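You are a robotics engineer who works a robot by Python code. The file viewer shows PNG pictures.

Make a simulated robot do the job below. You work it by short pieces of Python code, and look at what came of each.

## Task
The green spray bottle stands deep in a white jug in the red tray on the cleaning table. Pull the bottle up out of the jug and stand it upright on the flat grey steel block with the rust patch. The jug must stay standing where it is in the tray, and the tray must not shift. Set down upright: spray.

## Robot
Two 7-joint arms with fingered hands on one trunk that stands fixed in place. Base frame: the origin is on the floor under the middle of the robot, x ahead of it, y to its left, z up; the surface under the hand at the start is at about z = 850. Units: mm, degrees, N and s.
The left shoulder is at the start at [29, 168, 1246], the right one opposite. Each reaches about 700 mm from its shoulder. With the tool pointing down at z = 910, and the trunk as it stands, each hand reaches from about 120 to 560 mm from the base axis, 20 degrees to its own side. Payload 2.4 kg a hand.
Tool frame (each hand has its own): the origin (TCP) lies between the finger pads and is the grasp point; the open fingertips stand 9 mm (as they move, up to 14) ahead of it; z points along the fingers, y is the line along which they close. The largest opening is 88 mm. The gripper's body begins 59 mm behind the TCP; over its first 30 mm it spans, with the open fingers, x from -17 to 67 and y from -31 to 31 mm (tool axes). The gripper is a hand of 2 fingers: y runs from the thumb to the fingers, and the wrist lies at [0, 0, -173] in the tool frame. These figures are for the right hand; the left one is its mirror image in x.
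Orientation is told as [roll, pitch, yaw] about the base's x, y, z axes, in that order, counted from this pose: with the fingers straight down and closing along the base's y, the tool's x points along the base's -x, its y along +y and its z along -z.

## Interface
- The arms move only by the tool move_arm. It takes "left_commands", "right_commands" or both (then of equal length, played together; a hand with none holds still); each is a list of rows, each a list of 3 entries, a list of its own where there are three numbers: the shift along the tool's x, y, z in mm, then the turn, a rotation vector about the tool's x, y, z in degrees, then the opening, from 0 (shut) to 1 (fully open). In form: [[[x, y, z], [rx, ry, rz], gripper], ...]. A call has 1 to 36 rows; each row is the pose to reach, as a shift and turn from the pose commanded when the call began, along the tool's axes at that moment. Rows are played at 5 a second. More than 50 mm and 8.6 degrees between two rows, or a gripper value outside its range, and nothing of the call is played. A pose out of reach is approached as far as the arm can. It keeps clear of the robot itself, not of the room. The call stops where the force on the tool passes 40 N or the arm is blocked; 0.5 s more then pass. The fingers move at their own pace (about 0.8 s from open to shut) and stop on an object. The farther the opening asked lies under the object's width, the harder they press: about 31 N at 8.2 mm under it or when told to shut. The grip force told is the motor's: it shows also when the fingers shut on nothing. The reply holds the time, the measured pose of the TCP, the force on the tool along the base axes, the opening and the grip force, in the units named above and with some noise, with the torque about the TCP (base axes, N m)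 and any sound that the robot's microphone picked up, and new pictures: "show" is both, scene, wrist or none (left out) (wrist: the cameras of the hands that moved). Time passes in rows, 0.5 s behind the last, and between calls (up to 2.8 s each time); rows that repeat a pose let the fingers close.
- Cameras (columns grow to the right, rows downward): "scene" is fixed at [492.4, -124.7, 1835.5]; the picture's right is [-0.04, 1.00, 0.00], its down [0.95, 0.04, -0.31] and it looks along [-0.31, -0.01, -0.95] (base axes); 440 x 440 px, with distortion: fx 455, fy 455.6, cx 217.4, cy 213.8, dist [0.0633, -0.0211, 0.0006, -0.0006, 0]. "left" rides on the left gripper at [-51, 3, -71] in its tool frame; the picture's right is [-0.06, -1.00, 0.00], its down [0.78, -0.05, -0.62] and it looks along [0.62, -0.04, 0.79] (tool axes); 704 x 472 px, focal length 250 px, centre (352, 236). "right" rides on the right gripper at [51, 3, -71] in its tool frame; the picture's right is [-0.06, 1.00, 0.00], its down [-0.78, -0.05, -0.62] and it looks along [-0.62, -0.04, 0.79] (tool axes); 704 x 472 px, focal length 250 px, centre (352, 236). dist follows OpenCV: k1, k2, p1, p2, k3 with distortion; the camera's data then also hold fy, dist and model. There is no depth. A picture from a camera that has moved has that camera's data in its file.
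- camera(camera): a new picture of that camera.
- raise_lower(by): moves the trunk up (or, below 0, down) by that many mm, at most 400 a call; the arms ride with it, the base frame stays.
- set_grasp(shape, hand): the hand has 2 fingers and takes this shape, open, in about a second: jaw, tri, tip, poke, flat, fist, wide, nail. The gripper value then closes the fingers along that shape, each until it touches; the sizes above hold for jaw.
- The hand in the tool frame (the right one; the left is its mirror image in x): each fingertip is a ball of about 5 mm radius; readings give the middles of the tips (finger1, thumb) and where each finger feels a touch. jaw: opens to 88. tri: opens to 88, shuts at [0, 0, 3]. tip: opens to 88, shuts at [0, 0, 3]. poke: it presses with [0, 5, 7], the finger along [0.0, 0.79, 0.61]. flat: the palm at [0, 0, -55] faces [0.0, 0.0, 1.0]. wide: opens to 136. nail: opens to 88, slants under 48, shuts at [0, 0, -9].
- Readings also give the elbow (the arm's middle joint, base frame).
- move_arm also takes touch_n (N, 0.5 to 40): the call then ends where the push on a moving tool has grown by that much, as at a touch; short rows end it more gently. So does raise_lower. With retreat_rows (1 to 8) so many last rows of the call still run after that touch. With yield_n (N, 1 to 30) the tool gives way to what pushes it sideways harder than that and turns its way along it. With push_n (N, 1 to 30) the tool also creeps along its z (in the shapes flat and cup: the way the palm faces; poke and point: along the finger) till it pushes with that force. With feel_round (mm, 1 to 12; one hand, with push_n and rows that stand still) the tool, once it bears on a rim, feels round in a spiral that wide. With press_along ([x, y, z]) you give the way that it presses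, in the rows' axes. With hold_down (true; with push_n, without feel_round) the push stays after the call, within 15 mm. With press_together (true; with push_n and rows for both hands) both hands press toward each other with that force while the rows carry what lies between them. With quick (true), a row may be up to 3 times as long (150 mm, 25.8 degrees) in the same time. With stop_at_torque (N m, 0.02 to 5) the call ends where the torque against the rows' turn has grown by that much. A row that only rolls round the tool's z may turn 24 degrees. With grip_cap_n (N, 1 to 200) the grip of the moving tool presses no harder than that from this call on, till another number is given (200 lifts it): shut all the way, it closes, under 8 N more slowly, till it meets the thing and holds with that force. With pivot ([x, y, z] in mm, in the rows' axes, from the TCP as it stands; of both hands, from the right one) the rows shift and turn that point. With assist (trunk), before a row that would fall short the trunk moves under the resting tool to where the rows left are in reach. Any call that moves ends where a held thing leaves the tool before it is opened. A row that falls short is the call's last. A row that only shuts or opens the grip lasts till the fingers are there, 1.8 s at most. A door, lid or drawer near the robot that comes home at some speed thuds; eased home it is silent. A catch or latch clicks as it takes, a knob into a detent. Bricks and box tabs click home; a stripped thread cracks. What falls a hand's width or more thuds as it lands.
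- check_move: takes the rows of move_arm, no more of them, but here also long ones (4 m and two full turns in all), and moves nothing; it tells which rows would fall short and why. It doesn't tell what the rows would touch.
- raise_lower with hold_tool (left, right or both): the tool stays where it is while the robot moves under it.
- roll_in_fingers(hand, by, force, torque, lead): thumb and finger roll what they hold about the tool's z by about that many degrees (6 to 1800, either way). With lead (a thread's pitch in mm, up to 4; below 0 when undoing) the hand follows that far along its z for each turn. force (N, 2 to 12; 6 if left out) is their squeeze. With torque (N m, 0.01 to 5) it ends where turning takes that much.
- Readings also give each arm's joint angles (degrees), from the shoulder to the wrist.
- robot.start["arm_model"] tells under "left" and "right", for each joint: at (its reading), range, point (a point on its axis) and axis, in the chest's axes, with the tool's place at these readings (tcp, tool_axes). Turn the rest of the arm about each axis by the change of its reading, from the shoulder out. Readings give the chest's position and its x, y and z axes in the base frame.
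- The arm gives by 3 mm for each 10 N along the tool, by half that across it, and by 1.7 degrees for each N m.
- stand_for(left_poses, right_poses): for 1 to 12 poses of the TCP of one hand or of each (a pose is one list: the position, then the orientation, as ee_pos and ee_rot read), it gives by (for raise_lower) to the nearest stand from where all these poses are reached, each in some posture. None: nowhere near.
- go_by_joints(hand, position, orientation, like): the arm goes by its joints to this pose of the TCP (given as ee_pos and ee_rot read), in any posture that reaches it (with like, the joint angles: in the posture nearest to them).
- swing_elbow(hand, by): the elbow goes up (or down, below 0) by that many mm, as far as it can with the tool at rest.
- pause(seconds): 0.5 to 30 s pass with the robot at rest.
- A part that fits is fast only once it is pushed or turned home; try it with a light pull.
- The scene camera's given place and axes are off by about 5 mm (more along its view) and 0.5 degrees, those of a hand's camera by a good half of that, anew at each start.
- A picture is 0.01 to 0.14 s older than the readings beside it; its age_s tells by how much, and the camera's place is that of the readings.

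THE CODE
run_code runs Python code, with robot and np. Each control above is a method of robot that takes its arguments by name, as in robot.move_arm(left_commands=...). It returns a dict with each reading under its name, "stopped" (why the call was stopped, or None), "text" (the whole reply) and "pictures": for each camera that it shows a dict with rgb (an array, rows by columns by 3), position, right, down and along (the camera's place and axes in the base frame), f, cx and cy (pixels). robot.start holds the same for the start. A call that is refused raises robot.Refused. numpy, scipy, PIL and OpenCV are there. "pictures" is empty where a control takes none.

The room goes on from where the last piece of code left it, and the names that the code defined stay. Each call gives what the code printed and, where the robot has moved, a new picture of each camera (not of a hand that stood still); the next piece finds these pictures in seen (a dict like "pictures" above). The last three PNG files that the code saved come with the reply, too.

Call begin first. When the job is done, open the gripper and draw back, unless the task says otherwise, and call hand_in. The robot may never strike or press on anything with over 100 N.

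Request:
begin()

```text
The code runs in /workdir/runs/start0.
t: 0.0
left_ee_pos: [357.0, -29.0, 1180.1]
left_ee_rot: [0.0, 0.1, 0.0]
left_wrist_force: [-0.8, -0.3, 0.2]
left_moment: [0.04, -0.01, 0.02]
left_finger_gap: 88.0
left_gripper_force: 0.1
left_shape: jaw
left_fingertips: [[0.2, 49.7, 3.4], [0.2, -50.6, 3.3]]
left_joint angles: [95.3, 12.9, -70.8, 94.6, -85.1, 109.5, -6.9]
left_elbow: [298.2, 200.5, 1269.2]
right_ee_pos: [289.7, -397.4, 1150.9]
right_ee_rot: [0.0, 0.1, 0.1]
right_wrist_force: [-0.4, 0.0, 0.0]
right_moment: [0.02, -0.01, -0.03]
right_finger_gap: 87.9
right_gripper_force: 0.0
right_shape: jaw
right_fingertips: [[0.3, 49.6, 3.6], [0.5, -49.0, 3.1]]
right_joint angles: [17.9, 105.2, -11.2, 107.5, 105.4, -90.3, -76.1]
right_elbow: [37.3, -427.6, 1319.3]
trunk travel left (down, up): [-475.0, 375.0]
chest position: [13.7, -2.8, 1246.3]
chest axes: [[0.9992, 0.0001, -0.0396], [0.0, 1.0, 0.0017], [0.0396, -0.0017, 0.9992]]
at 0 s; pictures: scene, right, left
```

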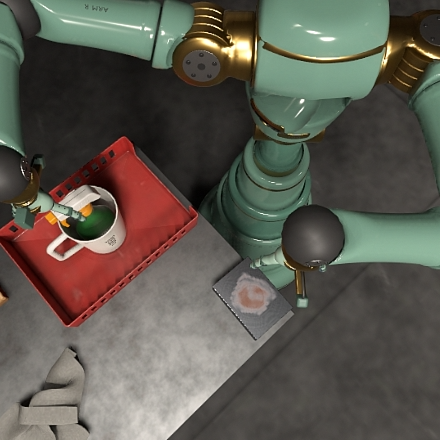

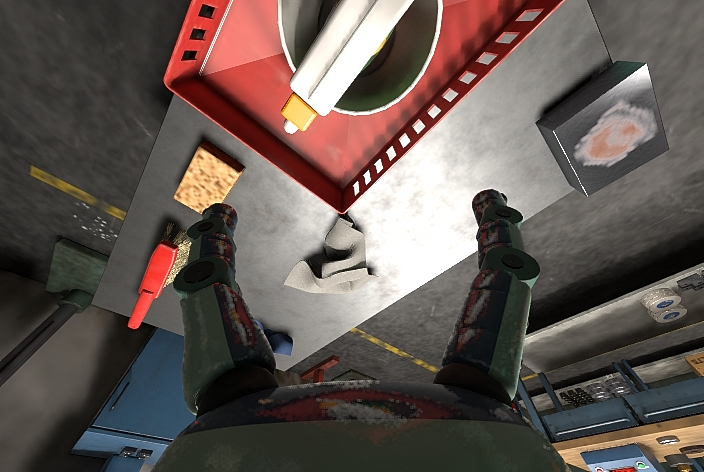

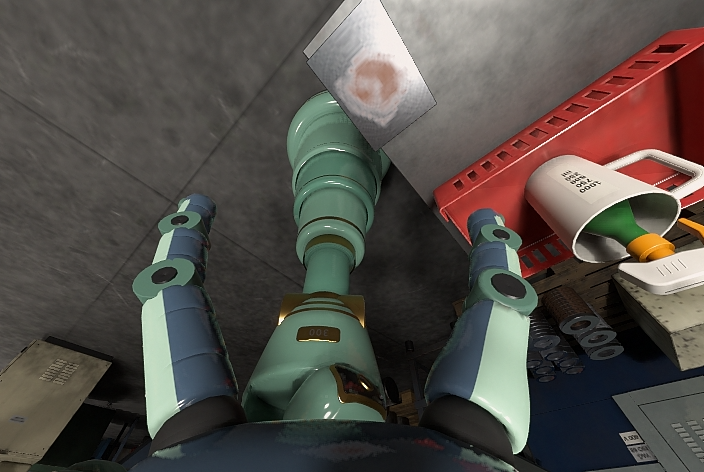

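```python
from PIL import Image
import cv2
s=robot.start
print(s.keys())
for k,p in s['pictures'].items():
    print(k,{a:(b if a!='rgb' else b.shape) for a,b in p.items()})
print(s['arm_model'])
def save(name,rgb,box=None,sc=2):
    im=Image.fromarray(rgb)
    if box: im=im.crop(box)
    im=im.resize((int(im.width*sc),int(im.height*sc)),Image.LANCZOS); im.save(name)
save('a.png',s['pictures']['scene']['rgb'],(0,110,320,370),4)
save('b.png',s['pictures']['left']['rgb'],(480,100,704,330),4)
save('c.png',s['pictures']['right']['rgb'],(160,0,560,230),3)
```

```text
dict_keys(['stopped', 'text', 't', 'left_ee_pos', 'left_ee_rot', 'left_wrist_force', 'left_moment', 'left_finger_gap', 'left_gripper_force', 'left_shape', 'left_fingertips', 'left_joint angles', 'left_elbow', 'right_ee_pos', 'right_ee_rot', 'right_wrist_force', 'right_moment', 'right_finger_gap', 'right_gripper_force', 'right_shape', 'right_fingertips', 'right_joint angles', 'right_elbow', 'trunk travel left (down, up)', 'chest position', 'chest axes', 'pictures', 'arm_model'])
scene {'position': array([ 492.4, -124.7, 1835.5]), 'right': array([-0.0415,  0.9991,  0.    ]), 'down': array([ 0.9509,  0.0395, -0.307 ]), 'along': array([-0.3067, -0.0127, -0.9517]), 'f': 455.0, 'cx': 217.4, 'cy': 213.8, 'fy': 455.6, 'dist': array([ 0.0633, -0.0211,  0.0006, -0.0006,  0.    ]), 'model': 'radial', 'age_s': 0.085, 'rgb': (440, 440, 3)}
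right {'position': array([ 237.4, -392.8, 1221.8]), 'right': array([ 6.060e-02,  9.982e-01, -4.000e-04]), 'down': array([ 0.7855, -0.0475,  0.6171]), 'along': array([ 0.6158, -0.0378, -0.7869]), 'f': 249.7, 'cx': 352.0, 'cy': 236.0, 'age_s': 0.064, 'rgb': (472, 704, 3)}
left {'position': array([ 406.8,  -24.7, 1252.2]), 'right': array([ 0.0645, -0.998 , -0.0014]), 'down': array([-0.784 , -0.0515,  0.6186]), 'along': array([-0.6174, -0.0388, -0.7857]), 'f': 249.7, 'cx': 352.0, 'cy': 236.0, 'age_s': 0.07, 'rgb': (472, 704, 3)}
{'left': {'at': [95.34, 12.9, -70.79, 94.58, -85.1, 109.49, -6.94], 'range': [[-66.0, 170.0], [-23.0, 147.0], [-147.0, 147.0], [2.0, 144.0], [-164.0, 164.0], [-115.0, 115.0], [-172.0, 172.0]], 'point': [[16.5, 105.8, 0.1], [16.5, 169.9, 0.0], [95.2, 188.0, 7.6], [283.7, 205.0, 34.8], [318.7, 134.5, 65.3], [335.7, -24.2, 123.2], [338.0, -24.4, 68.2]], 'axis': [[-0.0001, -1.0, 0.0017], [-0.0959, 0.0017, 0.9954], [-0.9703, -0.2233, -0.0931], [0.1636, -0.3224, -0.9324], [-0.1002, 0.9348, -0.3408], [0.9918, 0.1211, 0.0406], [-0.0412, 0.003, 0.9991]], 'slides': [False, False, False, False, False, False, False], 'tcp': [342.8, -24.7, -49.8], 'tool_axes': [[-0.9991, -0.0003, -0.0412], [-0.0002, 1.0, -0.003], [0.0412, -0.003, -0.9991]]}, 'right': {'at': [17.95, 105.24, -11.22, 107.49, 105.41, -90.34, -76.11], 'range': [[-66.0, 170.0], [-23.0, 147.0], [-147.0, 147.0], [2.0, 144.0], [-164.0, 164.0], [-115.0, 115.0], [-172.0, 172.0]], 'point': [[16.5, -101.6, 0.5], [16.5, -165.7, 0.6], [9.8, -243.9, 21.0], [21.6, -427.9, 72.0], [105.0, -434.3, 83.3], [269.6, -393.4, 90.9], [271.8, -393.6, 36.0]], 'axis': [[-0.0001, -1.0, 0.0017], [-0.9505, -0.0005, -0.3108], [-0.0818, -0.9644, 0.2515], [-0.1091, 0.2595, 0.9596], [0.9694, 0.2411, 0.0451], [0.2408, -0.9705, 0.0129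], [0.0411, -0.0031, -0.9992]], 'slides': [False, False, False, False, False, False, False], 'tcp': [276.7, -393.9, -82.0], 'tool_axes': [[-0.9992, -0.0012, -0.0411], [-0.001, 1.0, -0.0032], [0.0411, -0.0031, -0.9992]]}}
at 0 s; pictures: a.png, b.png, c.png
```

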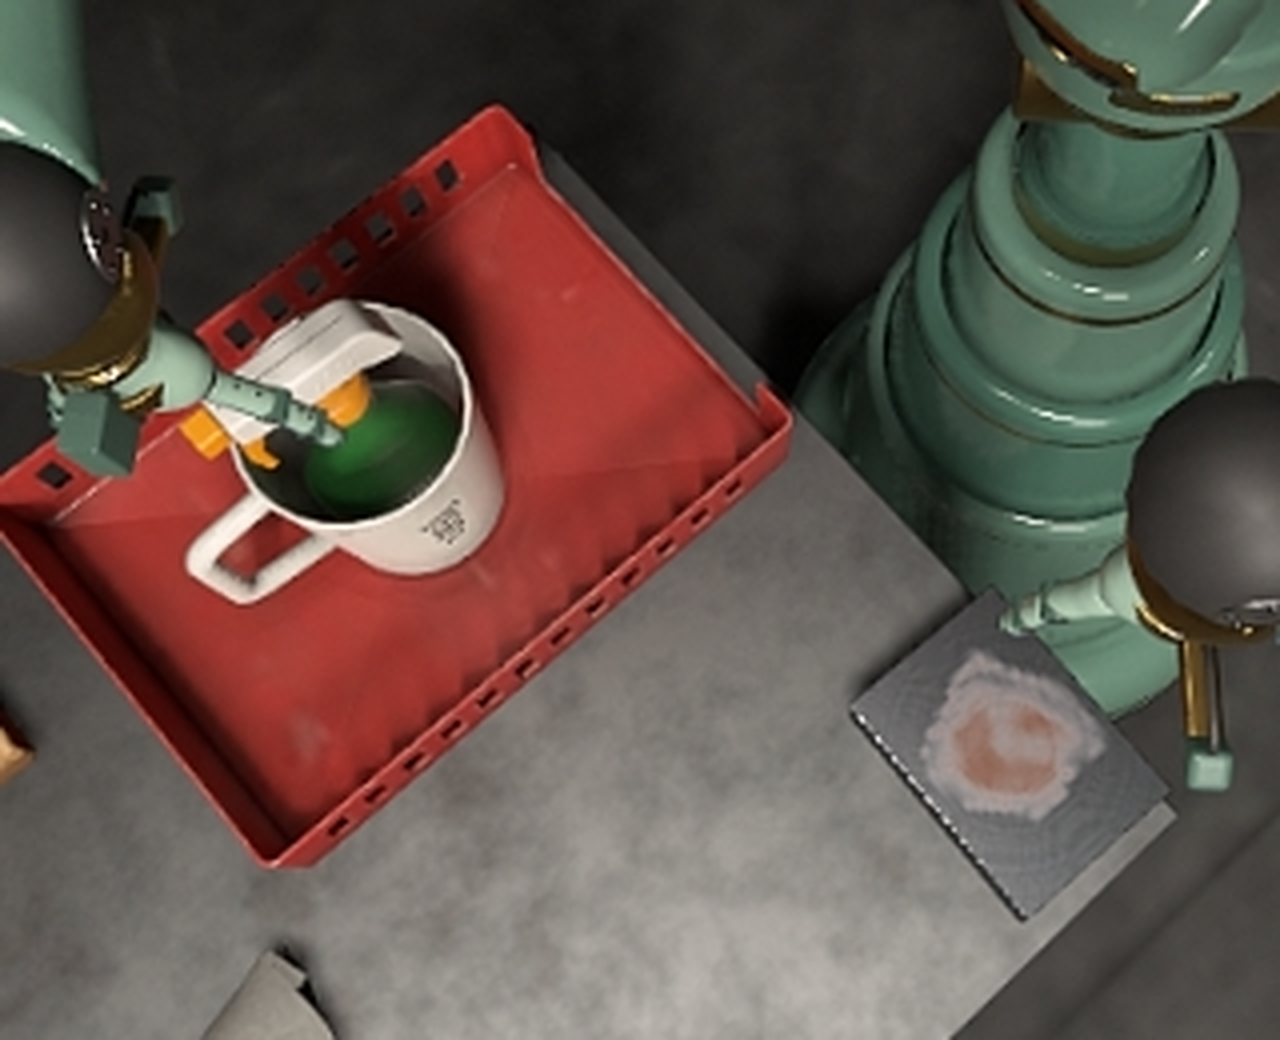

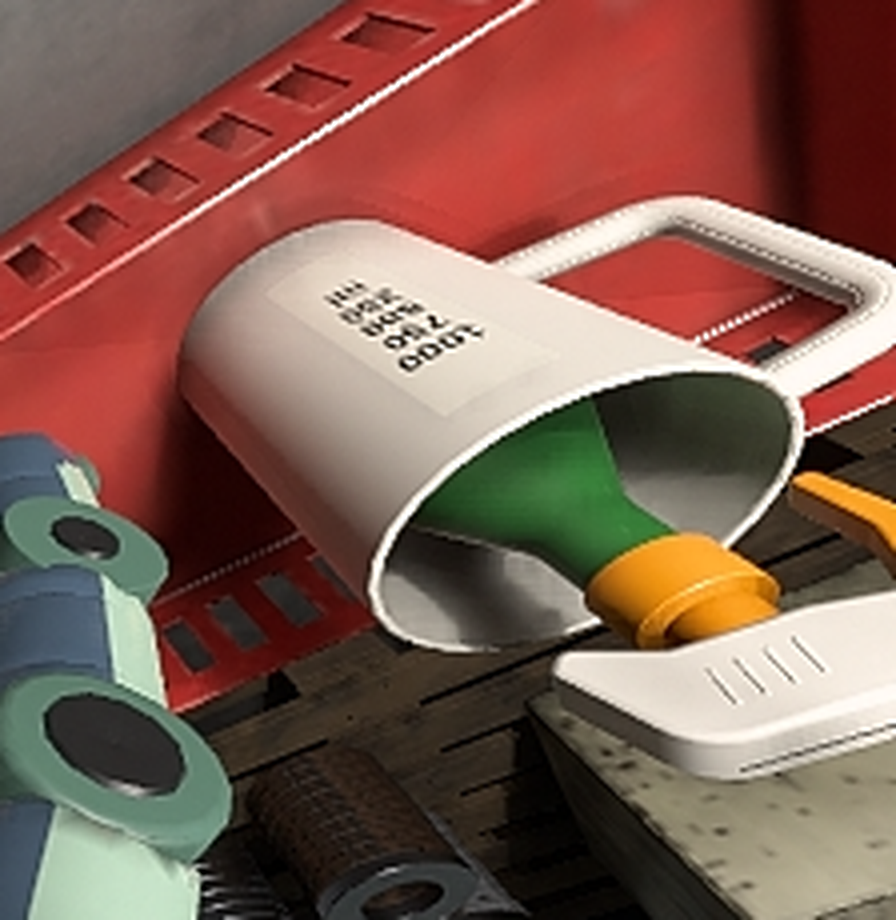

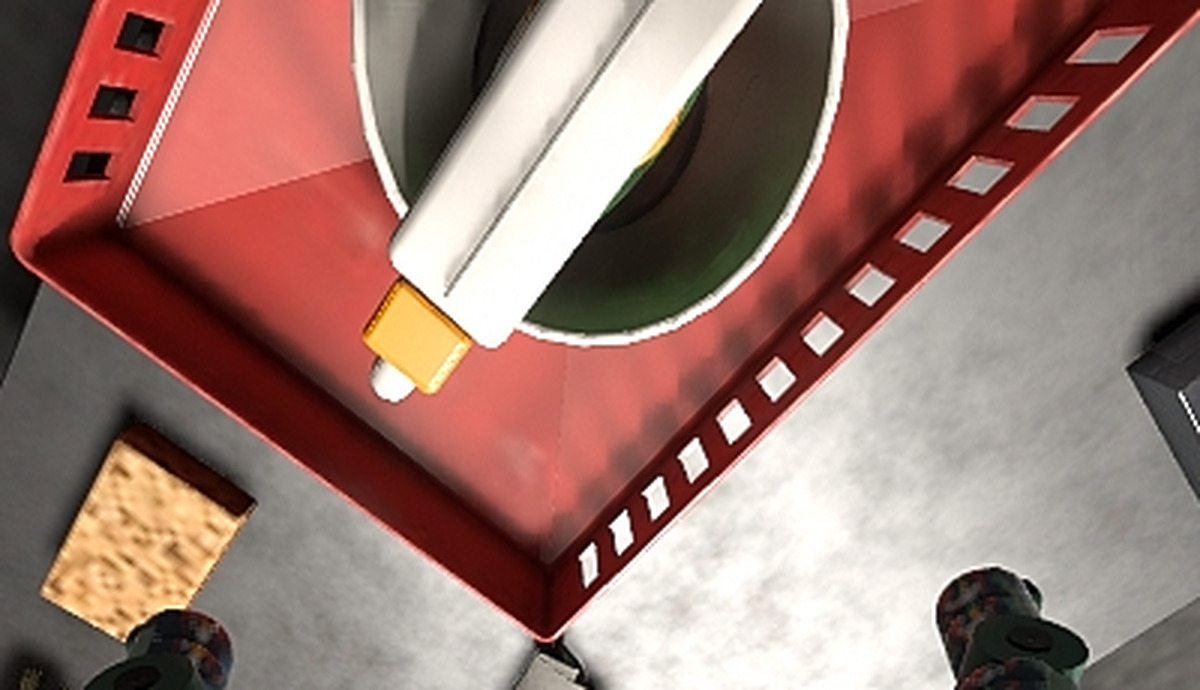

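```python
from scipy.spatial.transform import Rotation as Rot
np.set_printoptions(precision=1,suppress=True)
def ray(p,u,v):
    fy=p.get('fy',p['f'])
    if 'dist' in p:
        K=np.array([[p['f'],0,p['cx']],[0,fy,p['cy']],[0,0,1]])
        x,y=cv2.undistortPoints(np.array([[[u,v]]],float),K,np.array(p['dist']))[0,0]
    else: x,y=(u-p['cx'])/p['f'],(v-p['cy'])/fy
    d=np.array(p['along'])+x*np.array(p['right'])+y*np.array(p['down'])
    return np.array(p['position'],float),d/np.linalg.norm(d)
def proj(p,P):
    P=np.atleast_2d(np.array(P,float))-np.array(p['position'])
    c=np.c_[P@p['right'],P@p['down'],P@p['along']]
    K=np.array([[p['f'],0,p['cx']],[0,p.get('fy',p['f']),p['cy']],[0,0,1]])
    uv,_=cv2.projectPoints(c,np.zeros(3),np.zeros(3),K,np.array(p.get('dist',np.zeros(5)),float))
    return uv[:,0]
def onz(p,u,v,z):
    o,d=ray(p,u,v); return o+d*(z-o[2])/d[2]
def tri(*obs):
    A=np.zeros((3,3));b=np.zeros(3);rs=[]
    for p,u,v in obs:
        o,d=ray(p,u,v);M=np.eye(3)-np.outer(d,d);A+=M;b+=M@o;rs.append((o,M))
    X=np.linalg.solve(A,b)
    return X,np.array([np.linalg.norm(M@(X-o)) for o,M in rs])
S0,L0,R0=[s['pictures'][k] for k in('scene','left','right')]
# block corners
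print('blk A',tri((S0,213,288),(L0,437,103),(R0,536,123)))
print('blk B',tri((S0,256,339),(L0,362,-3),(R0,587,196)))
print('blk C',tri((S0,293,308),(L0,308,60),(R0,668,150)))
print('blk D',tri((S0,248,257),(L0,380,150),(R0,645,63)))
print('rust',tri((S0,252,296),(L0,375,80),(R0,617,137)))
print('nozzle',tri((S0,50,219),(R0,297,112)))
print('head back',tri((S0,99.5,196),(L0,619,266)))
print('collar',tri((S0,86,210),(L0,651,247)))
print('tray corner',tri((S0,67,326),(R0,342,213)))
print('tray corner2',tri((S0,197.5,215),(L0,434,192)))
save('a.png',s['pictures']['right']['rgb'],(500,30,704,230),5)
save('b.png',s['pictures']['left']['rgb'],(280,0,480,200),5)
```

```text
blk A (array([ 343.4, -145. ,  856.6]), array([4.8, 4.1, 1.8]))
blk B (array([446.1, -40.9, 878.4]), array([7.6, 8.6, 2.9]))
blk C (array([382. ,  27.3, 882.7]), array([1.1, 1.8, 1.7]))
blk D (array([279.5, -70.6, 885.3]), array([2.3, 3.7, 2.7]))
rust (array([362.5, -55.8, 884.5]), array([2.8, 6.1, 5.5]))
nozzle (array([ 267.1, -425.9, 1070. ]), array([0.6, 0.6]))
head back (array([ 212.8, -355.7, 1039.9]), array([2.4, 2.4]))
collar (array([ 239.6, -378.4, 1034.7]), array([2.6, 2.6]))
tray corner (array([ 436.8, -420.6,  911.5]), array([0.9, 0.9]))
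tray corner2 (array([ 182.9, -188.4,  832.9]), array([9.6, 9.6]))
at 0 s; pictures: a.png, b.png
```

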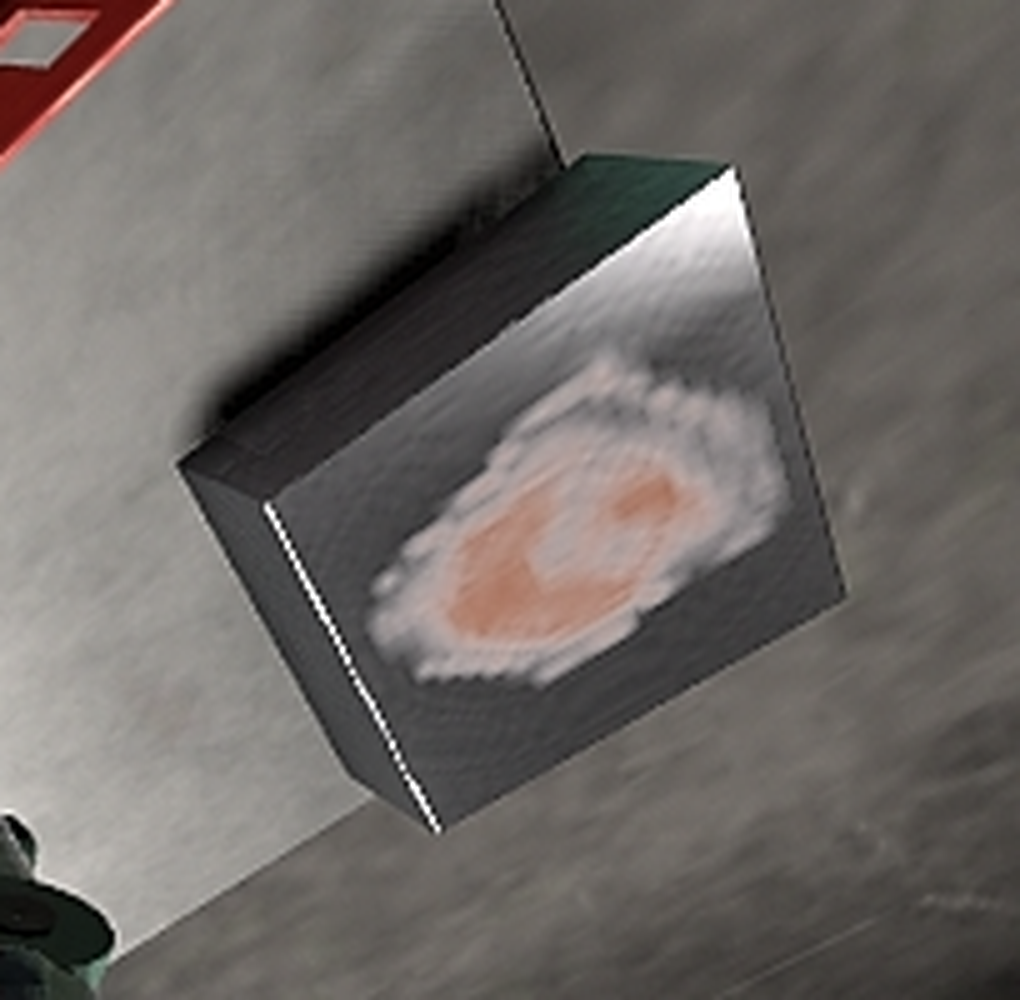

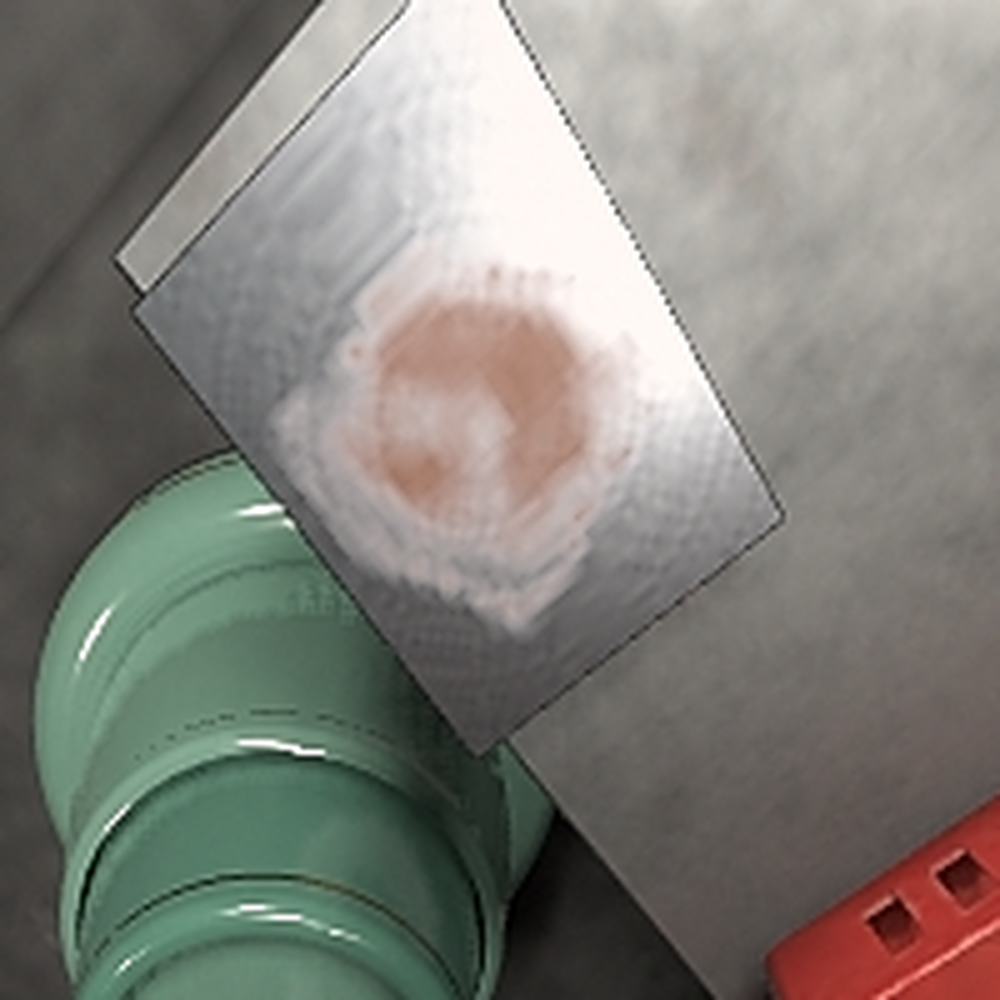

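```python
RB=np.diag([-1.,1,-1])
def Rm(rpy): return Rot.from_euler('xyz',rpy,degrees=True).as_matrix()@RB
def rpy(R): return Rot.from_matrix(R@RB.T).as_euler('xyz',degrees=True)
cmd={h:[np.array(s[h+'_ee_pos'],float),Rm(s[h+'_ee_rot']),1.0] for h in('left','right')}
last=s
def rows_to(h,P,R=None,g=None,step=30,astep=6,hold=0):
    p0,R0_,g0=cmd[h]
    if R is None: R=R0_
    if g is None: g=g0
    d=R0_.T@(np.array(P,float)-p0); rv=Rot.from_matrix(R0_.T@R).as_rotvec(degrees=True)
    n=int(max(1,np.ceil(np.linalg.norm(d)/step),np.ceil(np.linalg.norm(rv)/astep)))
    rows=[[(d*i/n).tolist(),(rv*i/n).tolist(),float(g)] for i in range(1,n+1)]
    return rows+[rows[-1]]*hold,R,g
def rep(r,h):
    print(h,'t',r['t'],'pos',r[h+'_ee_pos'],'rot',r[h+'_ee_rot'],'F',r[h+'_wrist_force'],'M',r[h+'_moment'],'gap',r[h+'_finger_gap'],'grip',r[h+'_gripper_force'],'elbow',r[h+'_elbow'],'stopped',r['stopped'])
def go(h,P,R=None,g=None,step=30,astep=6,hold=0,**kw):
    global last
    rows,R,g=rows_to(h,P,R,g,step,astep,hold)
    r=robot.move_arm(**{h+'_commands':rows},**kw); last=r
    err=np.linalg.norm(np.array(r[h+'_ee_pos'])-P)
    if r['stopped'] or err>6:
        print(r['text']); cmd[h]=[np.array(r[h+'_ee_pos'],float),Rm(r[h+'_ee_rot']),g]
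    else: cmd[h]=[np.array(P,float),R,g]
    rep(r,h); return r
def chk(h,P,R=None):
    rows,_,_=rows_to(h,P,R)
    print(robot.check_move(**{h+'_commands':rows})['text'])
print('A',tri((S0,213,288),(L0,280+783/5,518/5),(R0,500+268/5,30+505/5)))
print('C',tri((S0,293,308),(L0,280+133/5,313/5),(R0,500+845/5,30+597/5)))
print('D',tri((S0,248,257),(L0,280+480/5,755/5),(R0,500+735/5,30+166/5)))
print('B',tri((S0,256,339.5),(R0,500+438/5,30+832/5)))
chk('right',[200,-397,1190])
```

```text
A (array([ 347. , -139.5,  884.2]), array([1.3, 0.7, 1.9]))
C (array([380.8,  28.2, 882.7]), array([2.2, 1.4, 1.3]))
D (array([278.9, -67.8, 884.6]), array([0.9, 0.9, 1.8]))
B (array([446.2, -48.4, 886.5]), array([1.3, 1.3]))
every row is in reach
right fingertips at the last pose, as now bent (base frame): [[197.0, -347.0, 1187.0], [197.0, -445.0, 1188.0]]
at 0 s; pictures: scene
```

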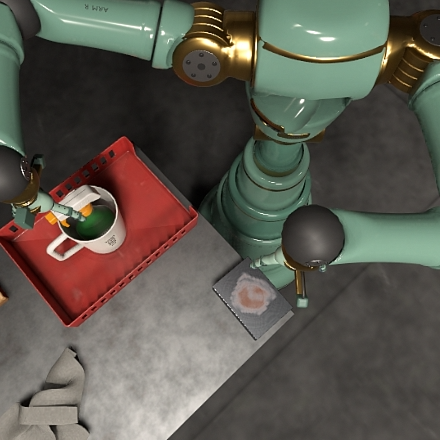

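```python
r=go('right',[200,-397,1190],Rm([0,0,0]),hold=2,show='both')
R1=r['pictures']['right'];S1=r['pictures']['scene']
print(r['right_joint angles'], r['chest position'])
save('a.png',S1['rgb'],(0,140,180,320),5)
save('b.png',R1['rgb'],(220,0,500,280),4)
```

```text
right t 2.3 pos [198.5, -396.7, 1188.5] rot [0.1, 0.1, 0.1] F [0.1, -0.2, -0.4] M [0.01, -0.03, -0.02] gap 87.9 grip 0.1 elbow [-55.6, -398.8, 1361.7] stopped None
[46.3, 125.4, -38.1, 120.8, 116.9, -87.0, -83.7] [12.6, -2.2, 1246.0]
at 2 s; pictures: scene, right, a.png, b.png
```

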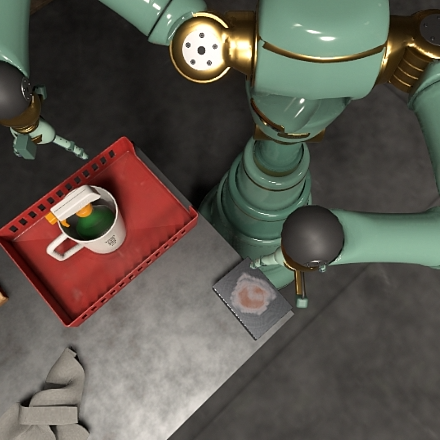

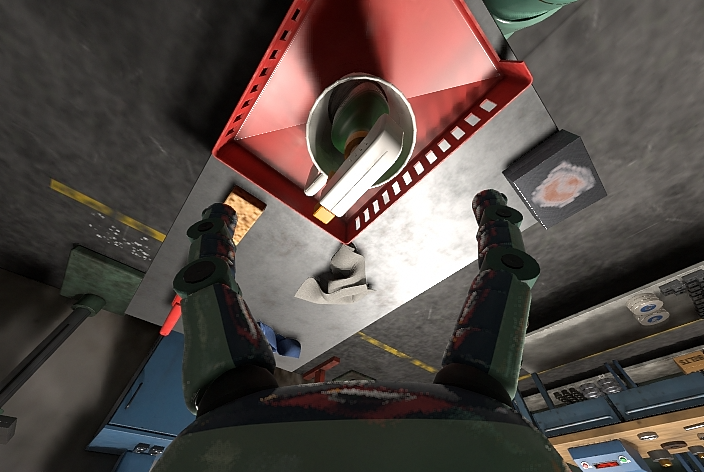

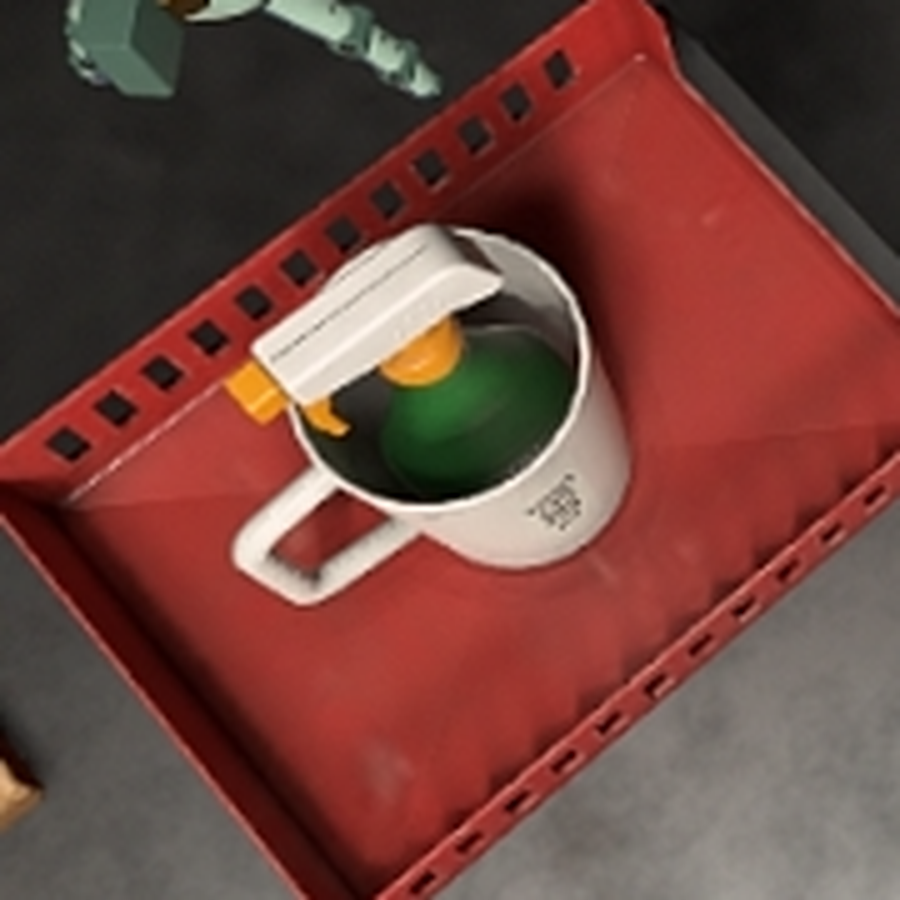

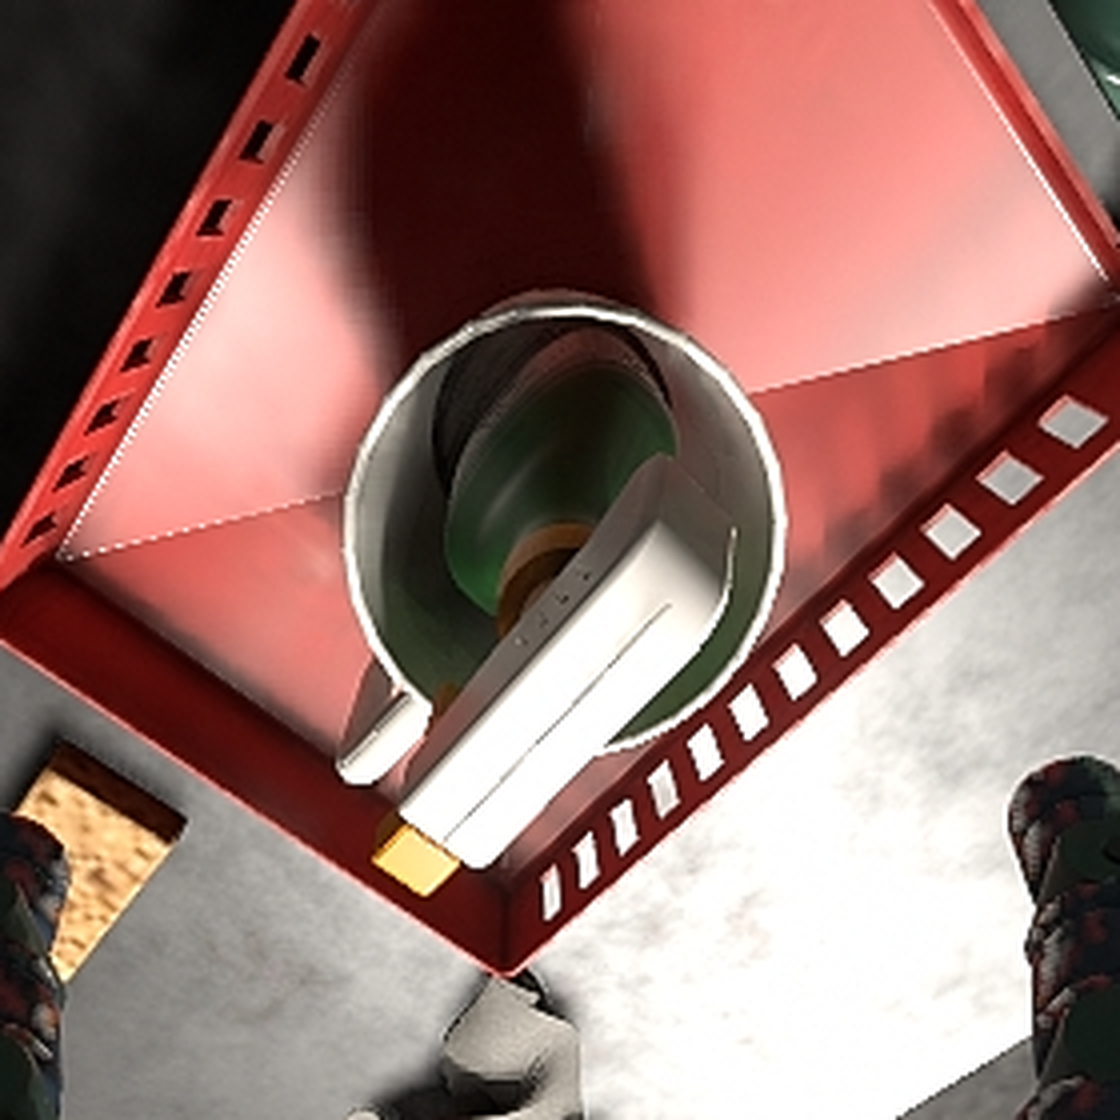

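```python
fs=tri((R1,330.75,210),(R0,309,98),(S1,54.2,212));print('front seam',fs)
bs=tri((R1,387,151),(S1,85.6,189.6),(L0,665,292.5));print('back seam',bs)
print(tri((R1,330.75,210),(R0,309,98)))
d=fs[0]-bs[0];print(np.degrees(np.arctan2(d[1],d[0])),np.linalg.norm(d))
print('front corners',tri((R1,220+400/4,812/4),(R0,160+390/3,252/3)),tri((R1,220+485/4,868/4),(R0,160+495/3,348/3)))
# fit the jug rim circle
from scipy.optimize import least_squares
obs=[(R1,220+u/4,v/4) for u,v in[(570,312),(430,355),(350,500),(385,665),(700,352),(780,510),(740,660),(640,740)]]
obs+=[(R0,160+u/3,v/3) for u,v in[(358,50),(390,190),(590,340),(720,295),(820,150),(842,30)]]
obs+=[(S1,u/5,140+v/5) for u,v in[(582,350),(540,460),(440,508),(340,480),(300,435),(540,262),(470,231)]]
obs+=[(L0,480+u/4,100+v/4) for u,v in[(376,590),(420,495),(560,405),(700,368),(797,420),(745,535),(470,650)]]
f=lambda q:[np.linalg.norm(onz(p,u,v,q[2])[:2]-q[:2])-q[3] for p,u,v in obs]
o=least_squares(f,[240,-370,1000,55]);print(o.x,o.fun)
jug=o.x
def draw(p,pts,name,box=None,sc=4):
    im=Image.fromarray(p['rgb'])
    if box is None: box=(0,0,im.width,im.height)
    im=im.crop(box); a=np.array(im.resize((int(im.width*sc),int(im.height*sc)),Image.LANCZOS))
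    for u,v in proj(p,pts):
        cv2.circle(a,(int((u-box[0])*sc),int((v-box[1])*sc)),3,(0,255,255),-1)
    Image.fromarray(a).save(name)
draw(L0,[[jug[0],jug[1],z] for z in range(850,1100,10)],'a.png',(480,100,704,330))
```

```text
front seam (array([ 258.1, -416.2, 1081.9]), array([0.5, 0.8, 0.5]))
back seam (array([ 213.9, -370.8, 1078.6]), array([1.5, 1.5, 2.7]))
(array([ 259. , -416.4, 1079.7]), array([0.4, 0.4]))
-45.755621716831534 63.467516964279895
front corners (array([ 252.6, -424.8, 1078.2]), array([0.3, 0.3])) (array([ 268.3, -409. , 1077.2]), array([0.2, 0.2]))
[ 231.3 -388.1  992.9   56.4] [-0.2  1.  -0.3 -0.6  0.8 -0.3 -0.7 -1.4 -1.4 -1.3 -1.7 -0.8  0.2  0.4
  0.1  0.  -0.6 -1.9 -0.9  1.3  1.5 -2.4  1.1  1.3  3.3  2.8  3.5 -2.6]
at 2 s; pictures: a.png
```

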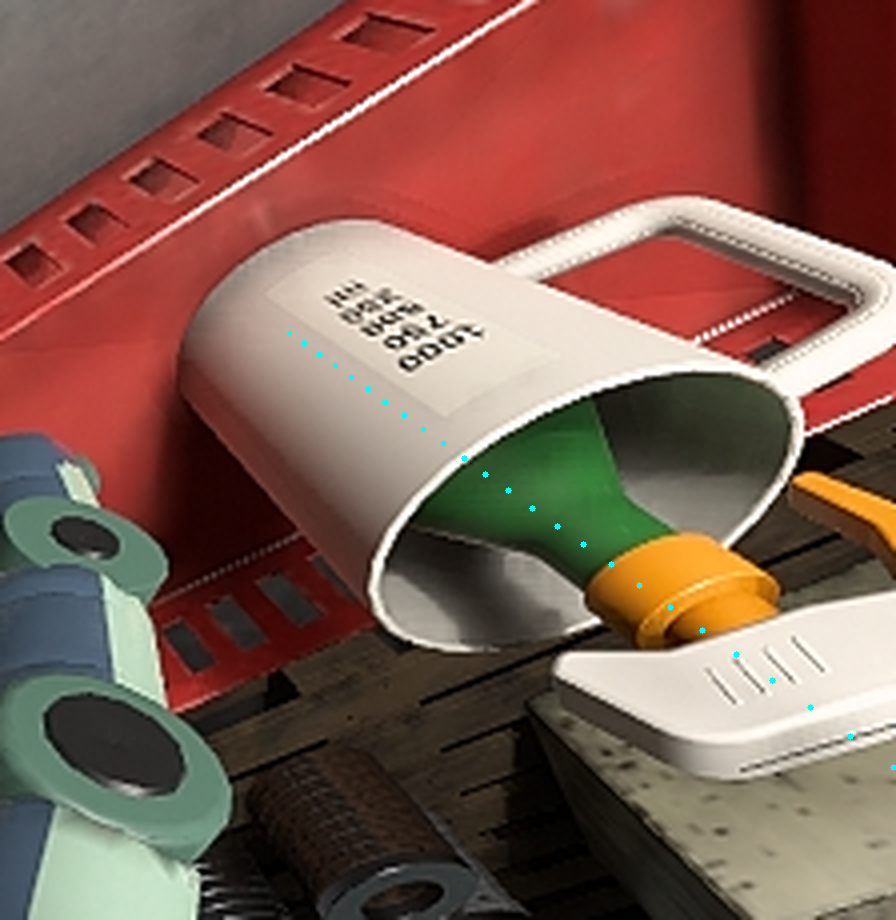

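```python
G=np.array([230.,-386.,1058.]);RG=Rm([0,0,-45.5])
chk('right',[230,-386,1130],RG)
chk('right',G,RG)
chk('right',[230,-386,1240],RG)
for yaw in(-45,0,42):
    print(yaw)
    print(robot.stand_for(right_poses=[[*G,0,0,-45.5],[230,-386,1240,0,0,-45.5],[363,-57,1240,0,0,yaw],[363,-57,1090,0,0,yaw]])['text'])
```

```text
every row is in reach
right fingertips at the last pose, as now bent (base frame): [[262.0, -351.0, 1127.0], [192.0, -420.0, 1128.0]]
every row is in reach
right fingertips at the last pose, as now bent (base frame): [[263.0, -351.0, 1055.0], [192.0, -420.0, 1056.0]]
every row is in reach
right fingertips at the last pose, as now bent (base frame): [[262.0, -351.0, 1237.0], [192.0, -420.0, 1238.0]]
-45
by: 300.0
0
by: 300.0
42
by: 300.0
at 2 s; pictures: scene
```

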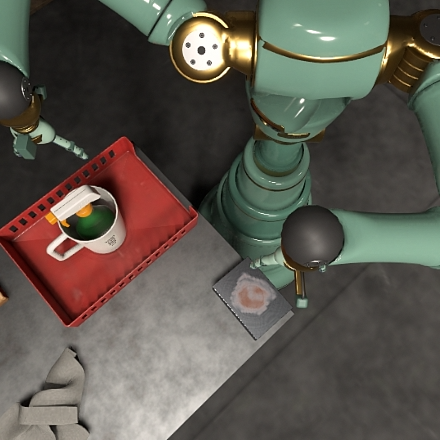

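```python
for pose in [[*G,0,0,-45.5],[230,-386,1240,0,0,-45.5],[363,-57,1240,0,0,0],[363,-57,1200,0,0,0],[363,-57,1130,0,0,0],[363,-57,1090,0,0,0],[363,-57,1090,0,0,42],[300,-220,1230,0,0,0]]:
    print(pose,robot.stand_for(right_poses=[pose])['text'])
chk('left',[330,250,1180])
chk('left',[380,220,1180],Rm([0,0,60]))
```

```text
[np.float64(230.0), np.float64(-386.0), np.float64(1058.0), 0, 0, -45.5] by: 0.0
[230, -386, 1240, 0, 0, -45.5] by: 0.0
[363, -57, 1240, 0, 0, 0] by: 300.0
[363, -57, 1200, 0, 0, 0] by: 300.0
[363, -57, 1130, 0, 0, 0] by: 200.0
[363, -57, 1090, 0, 0, 0] by: 200.0
[363, -57, 1090, 0, 0, 42] by: -200.0
[300, -220, 1230, 0, 0, 0] by: 0.0
every row is in reach
left fingertips at the last pose, as now bent (base frame): [[328.0, 301.0, 1179.0], [328.0, 202.0, 1179.0]]
every row is in reach
left fingertips at the last pose, as now bent (base frame): [[336.0, 246.0, 1179.0], [422.0, 197.0, 1179.0]]
at 2 s; pictures: scene
```

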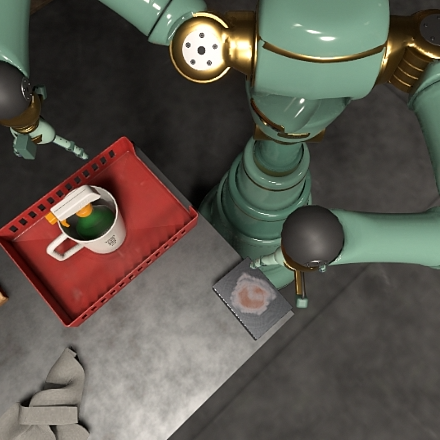

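```python
chk('left',[400,230,1150],Rm([0,0,70]))
r=go('left',[400,230,1150],Rm([0,0,70]),step=30,astep=7,hold=2,show='both')
L1=r['pictures']['left']
for pose in [[363,-57,1240,0,0,0],[363,-57,1200,0,0,0],[363,-57,1090,0,0,0],[363,-57,1090,0,0,42],[363,-57,1090,0,0,-45]]:
    print(pose,robot.stand_for(right_poses=[pose])['text'])
```

```text
every row is in reach
left fingertips at the last pose, as now bent (base frame): [[352.0, 248.0, 1149.0], [445.0, 214.0, 1149.0]]
left t 5.8 pos [397.3, 229.9, 1150.9] rot [0.0, 0.0, 70.0] F [0.3, 0.3, -0.3] M [0.0, 0.04, -0.04] gap 88.0 grip 0.0 elbow [200.6, 379.0, 1269.7] stopped None
[363, -57, 1240, 0, 0, 0] by: 0.0
[363, -57, 1200, 0, 0, 0] by: 0.0
[363, -57, 1090, 0, 0, 0] by: 0.0
[363, -57, 1090, 0, 0, 42] by: 0.0
[363, -57, 1090, 0, 0, -45] by: 0.0
at 6 s; pictures: scene, left
```

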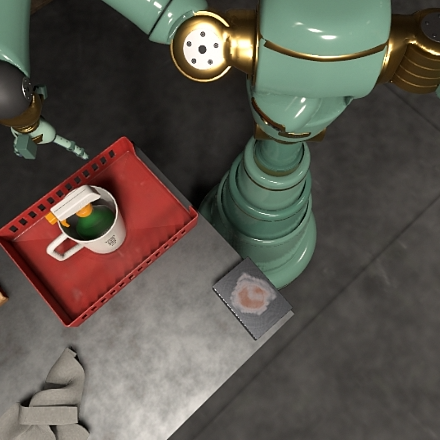

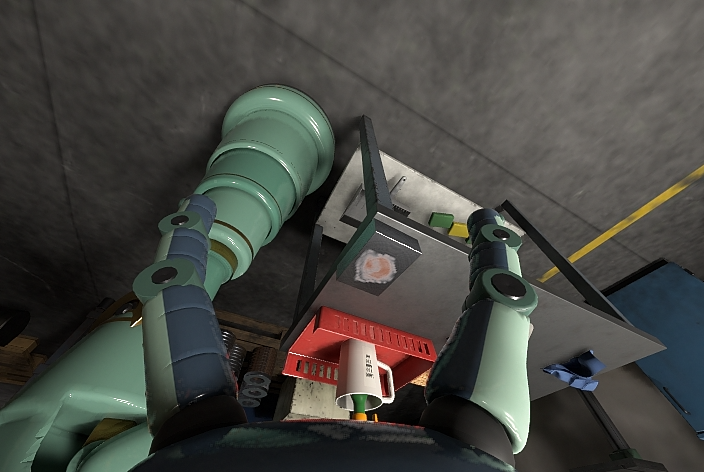

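```python
RL=Rm([0,0,70])@Rot.from_euler('y',30,degrees=True).as_matrix()
chk('left',[400,200,1090],RL)
r=go('left',[400,200,1090],RL,hold=1)
r=go('right',[230,-386,1190],RG,hold=0)
r=go('right',[230,-386,1115],RG,step=20,hold=3,show='both')
R2=r['pictures']['right'];S2=r['pictures']['scene']
L2=robot.camera(camera='left')['pictures']['left']
print(r['right_joint angles'],r['right_fingertips'])
draw(R2,[fs[0],bs[0],G,[230,-386,1080]],'a.png',(150,0,550,330),3)
draw(L2,[fs[0],bs[0],G],'b.png',(250,150,480,400),4)
```

```text
every row is in reach
left fingertips at the last pose, as now bent (base frame): [[352.0, 217.0, 1089.0], [445.0, 183.0, 1090.0]]
left t 7.4 pos [398.9, 200.3, 1091.6] rot [0.0, 29.9, 70.1] F [0.3, 0.1, 0.7] M [0.0, -0.01, 0.01] gap 88.0 grip 0.1 elbow [194.5, 382.4, 1230.5] stopped None
right t 10.0 pos [227.0, -384.8, 1190.0] rot [0.3, 0.0, -45.3] F [0.6, 0.6, -0.5] M [0.02, -0.03, -0.02] gap 87.9 grip 0.0 elbow [-27.0, -393.9, 1388.8] stopped None
right t 11.5 pos [228.8, -385.8, 1115.5] rot [0.3, 0.0, -45.3] F [-0.1, -0.4, -0.3] M [0.02, -0.01, 0.02] gap 87.9 grip 0.2 elbow [-13.1, -406.1, 1371.7] stopped None
[29.9, 122.3, -39.9, 123.2, 110.7, -68.5, -33.8] [[0.3, 49.6, 3.6], [0.5, -50.0, 3.3]]
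at 12 s; pictures: scene, right, left, a.png, b.png
```

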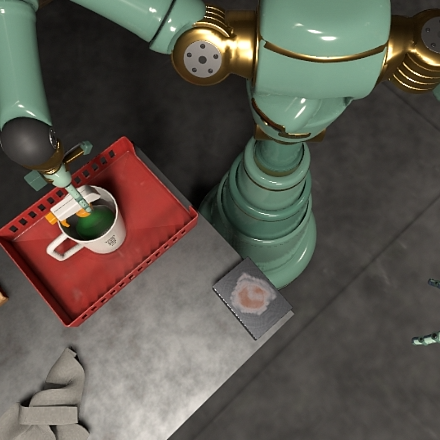

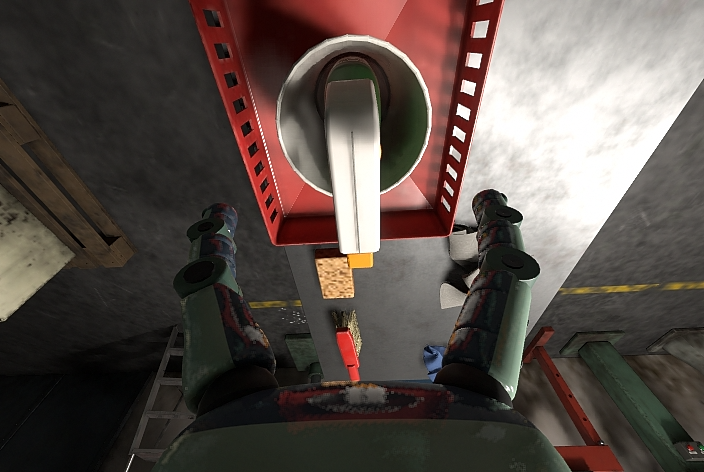

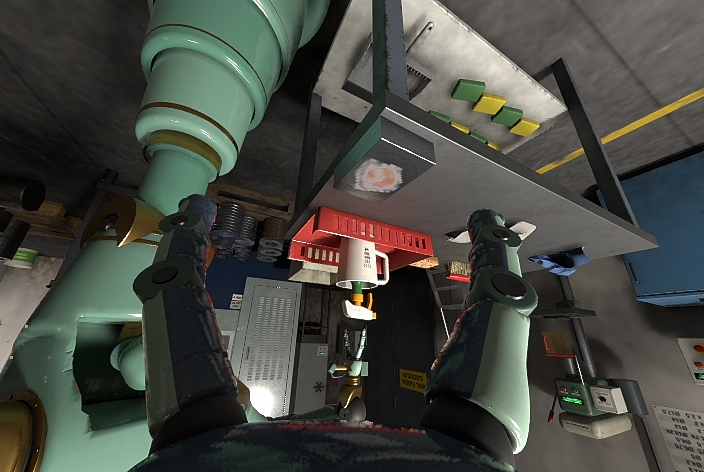

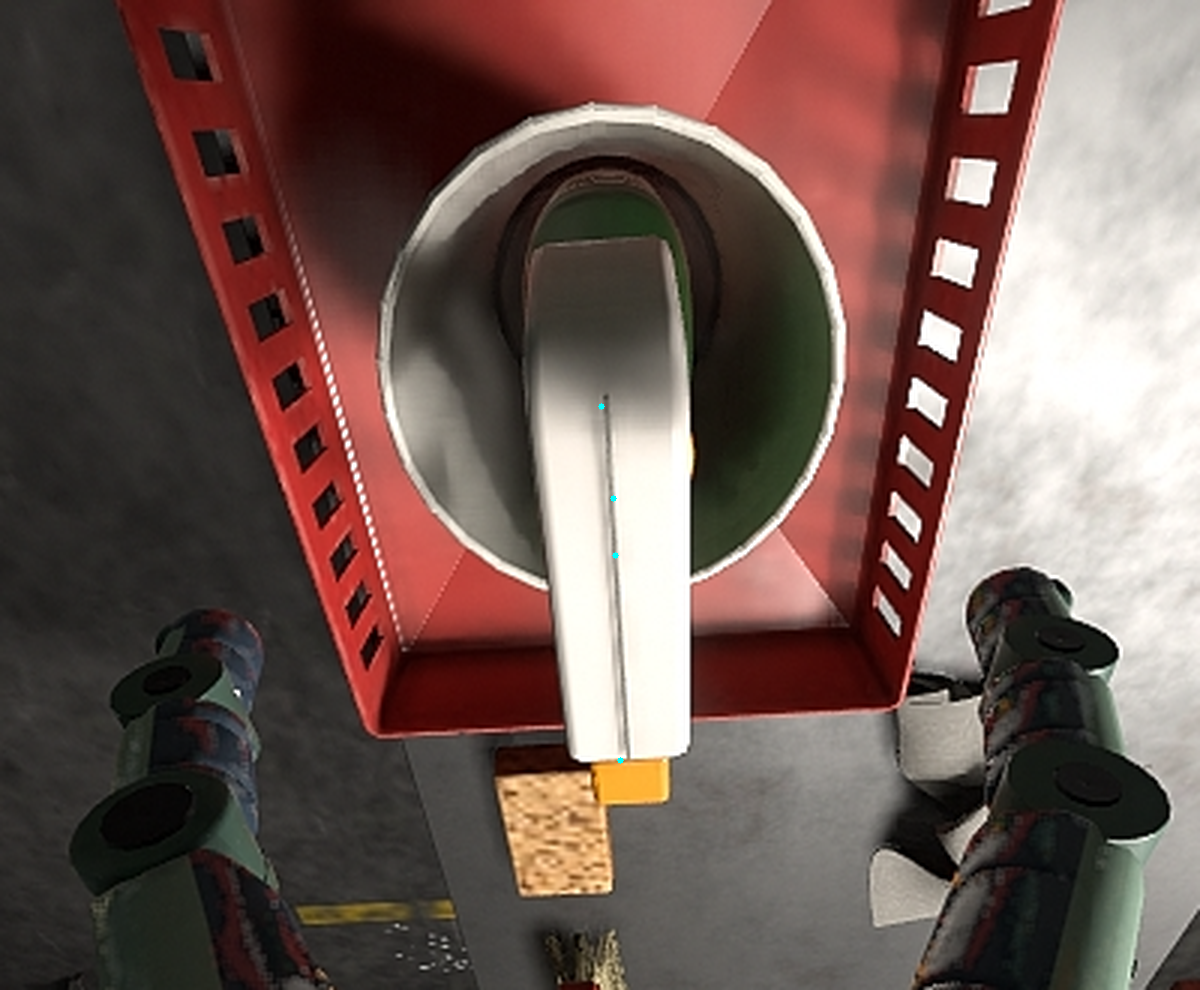

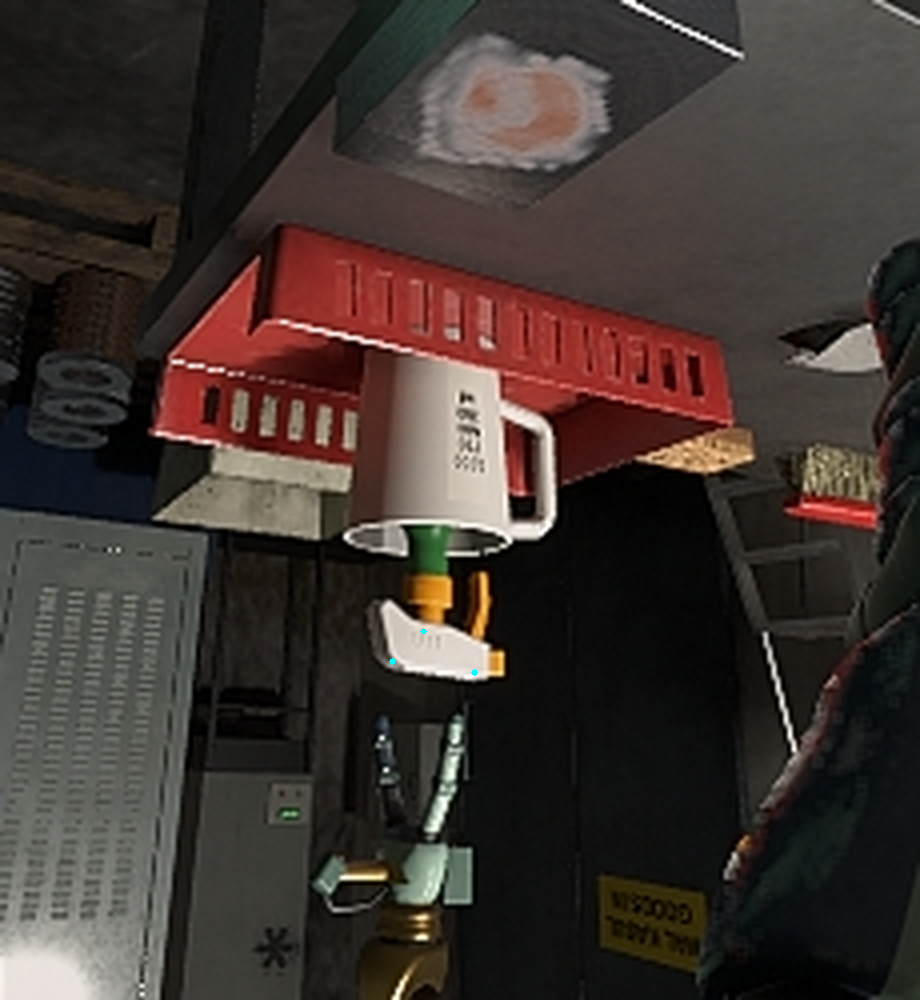

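```python
G=np.array([231.5,-387.,1060.])
r=go('right',[231.5,-387,1095],RG,g=0.7,step=10,hold=1)
r=go('right',G,RG,g=0.7,step=8,hold=3,touch_n=5,show='both')
R3=r['pictures']['right'];S3=r['pictures']['scene']
L3=robot.camera(camera='left')['pictures']['left']
print(r['right_fingertips'])
save('b.png',L3['rgb'],(310,230,410,350),8)
```

```text
right t 12.8 pos [230.1, -385.0, 1094.6] rot [0.3, 0.0, -45.3] F [-0.2, 0.9, 0.8] M [0.0, 0.02, 0.02] gap 57.6 grip 0.1 elbow [-5.4, -411.5, 1364.3] stopped None
right t 14.9 pos [228.4, -385.2, 1060.4] rot [0.3, 0.0, -45.3] F [-0.5, -0.1, 0.7] M [0.05, 0.04, -0.01] gap 60.4 grip 0.1 elbow [2.7, -416.4, 1350.9] stopped None
[[0.4, 35.7, 2.3], [-0.3, -35.6, 2.6]]
at 15 s; pictures: scene, right, b.png
```

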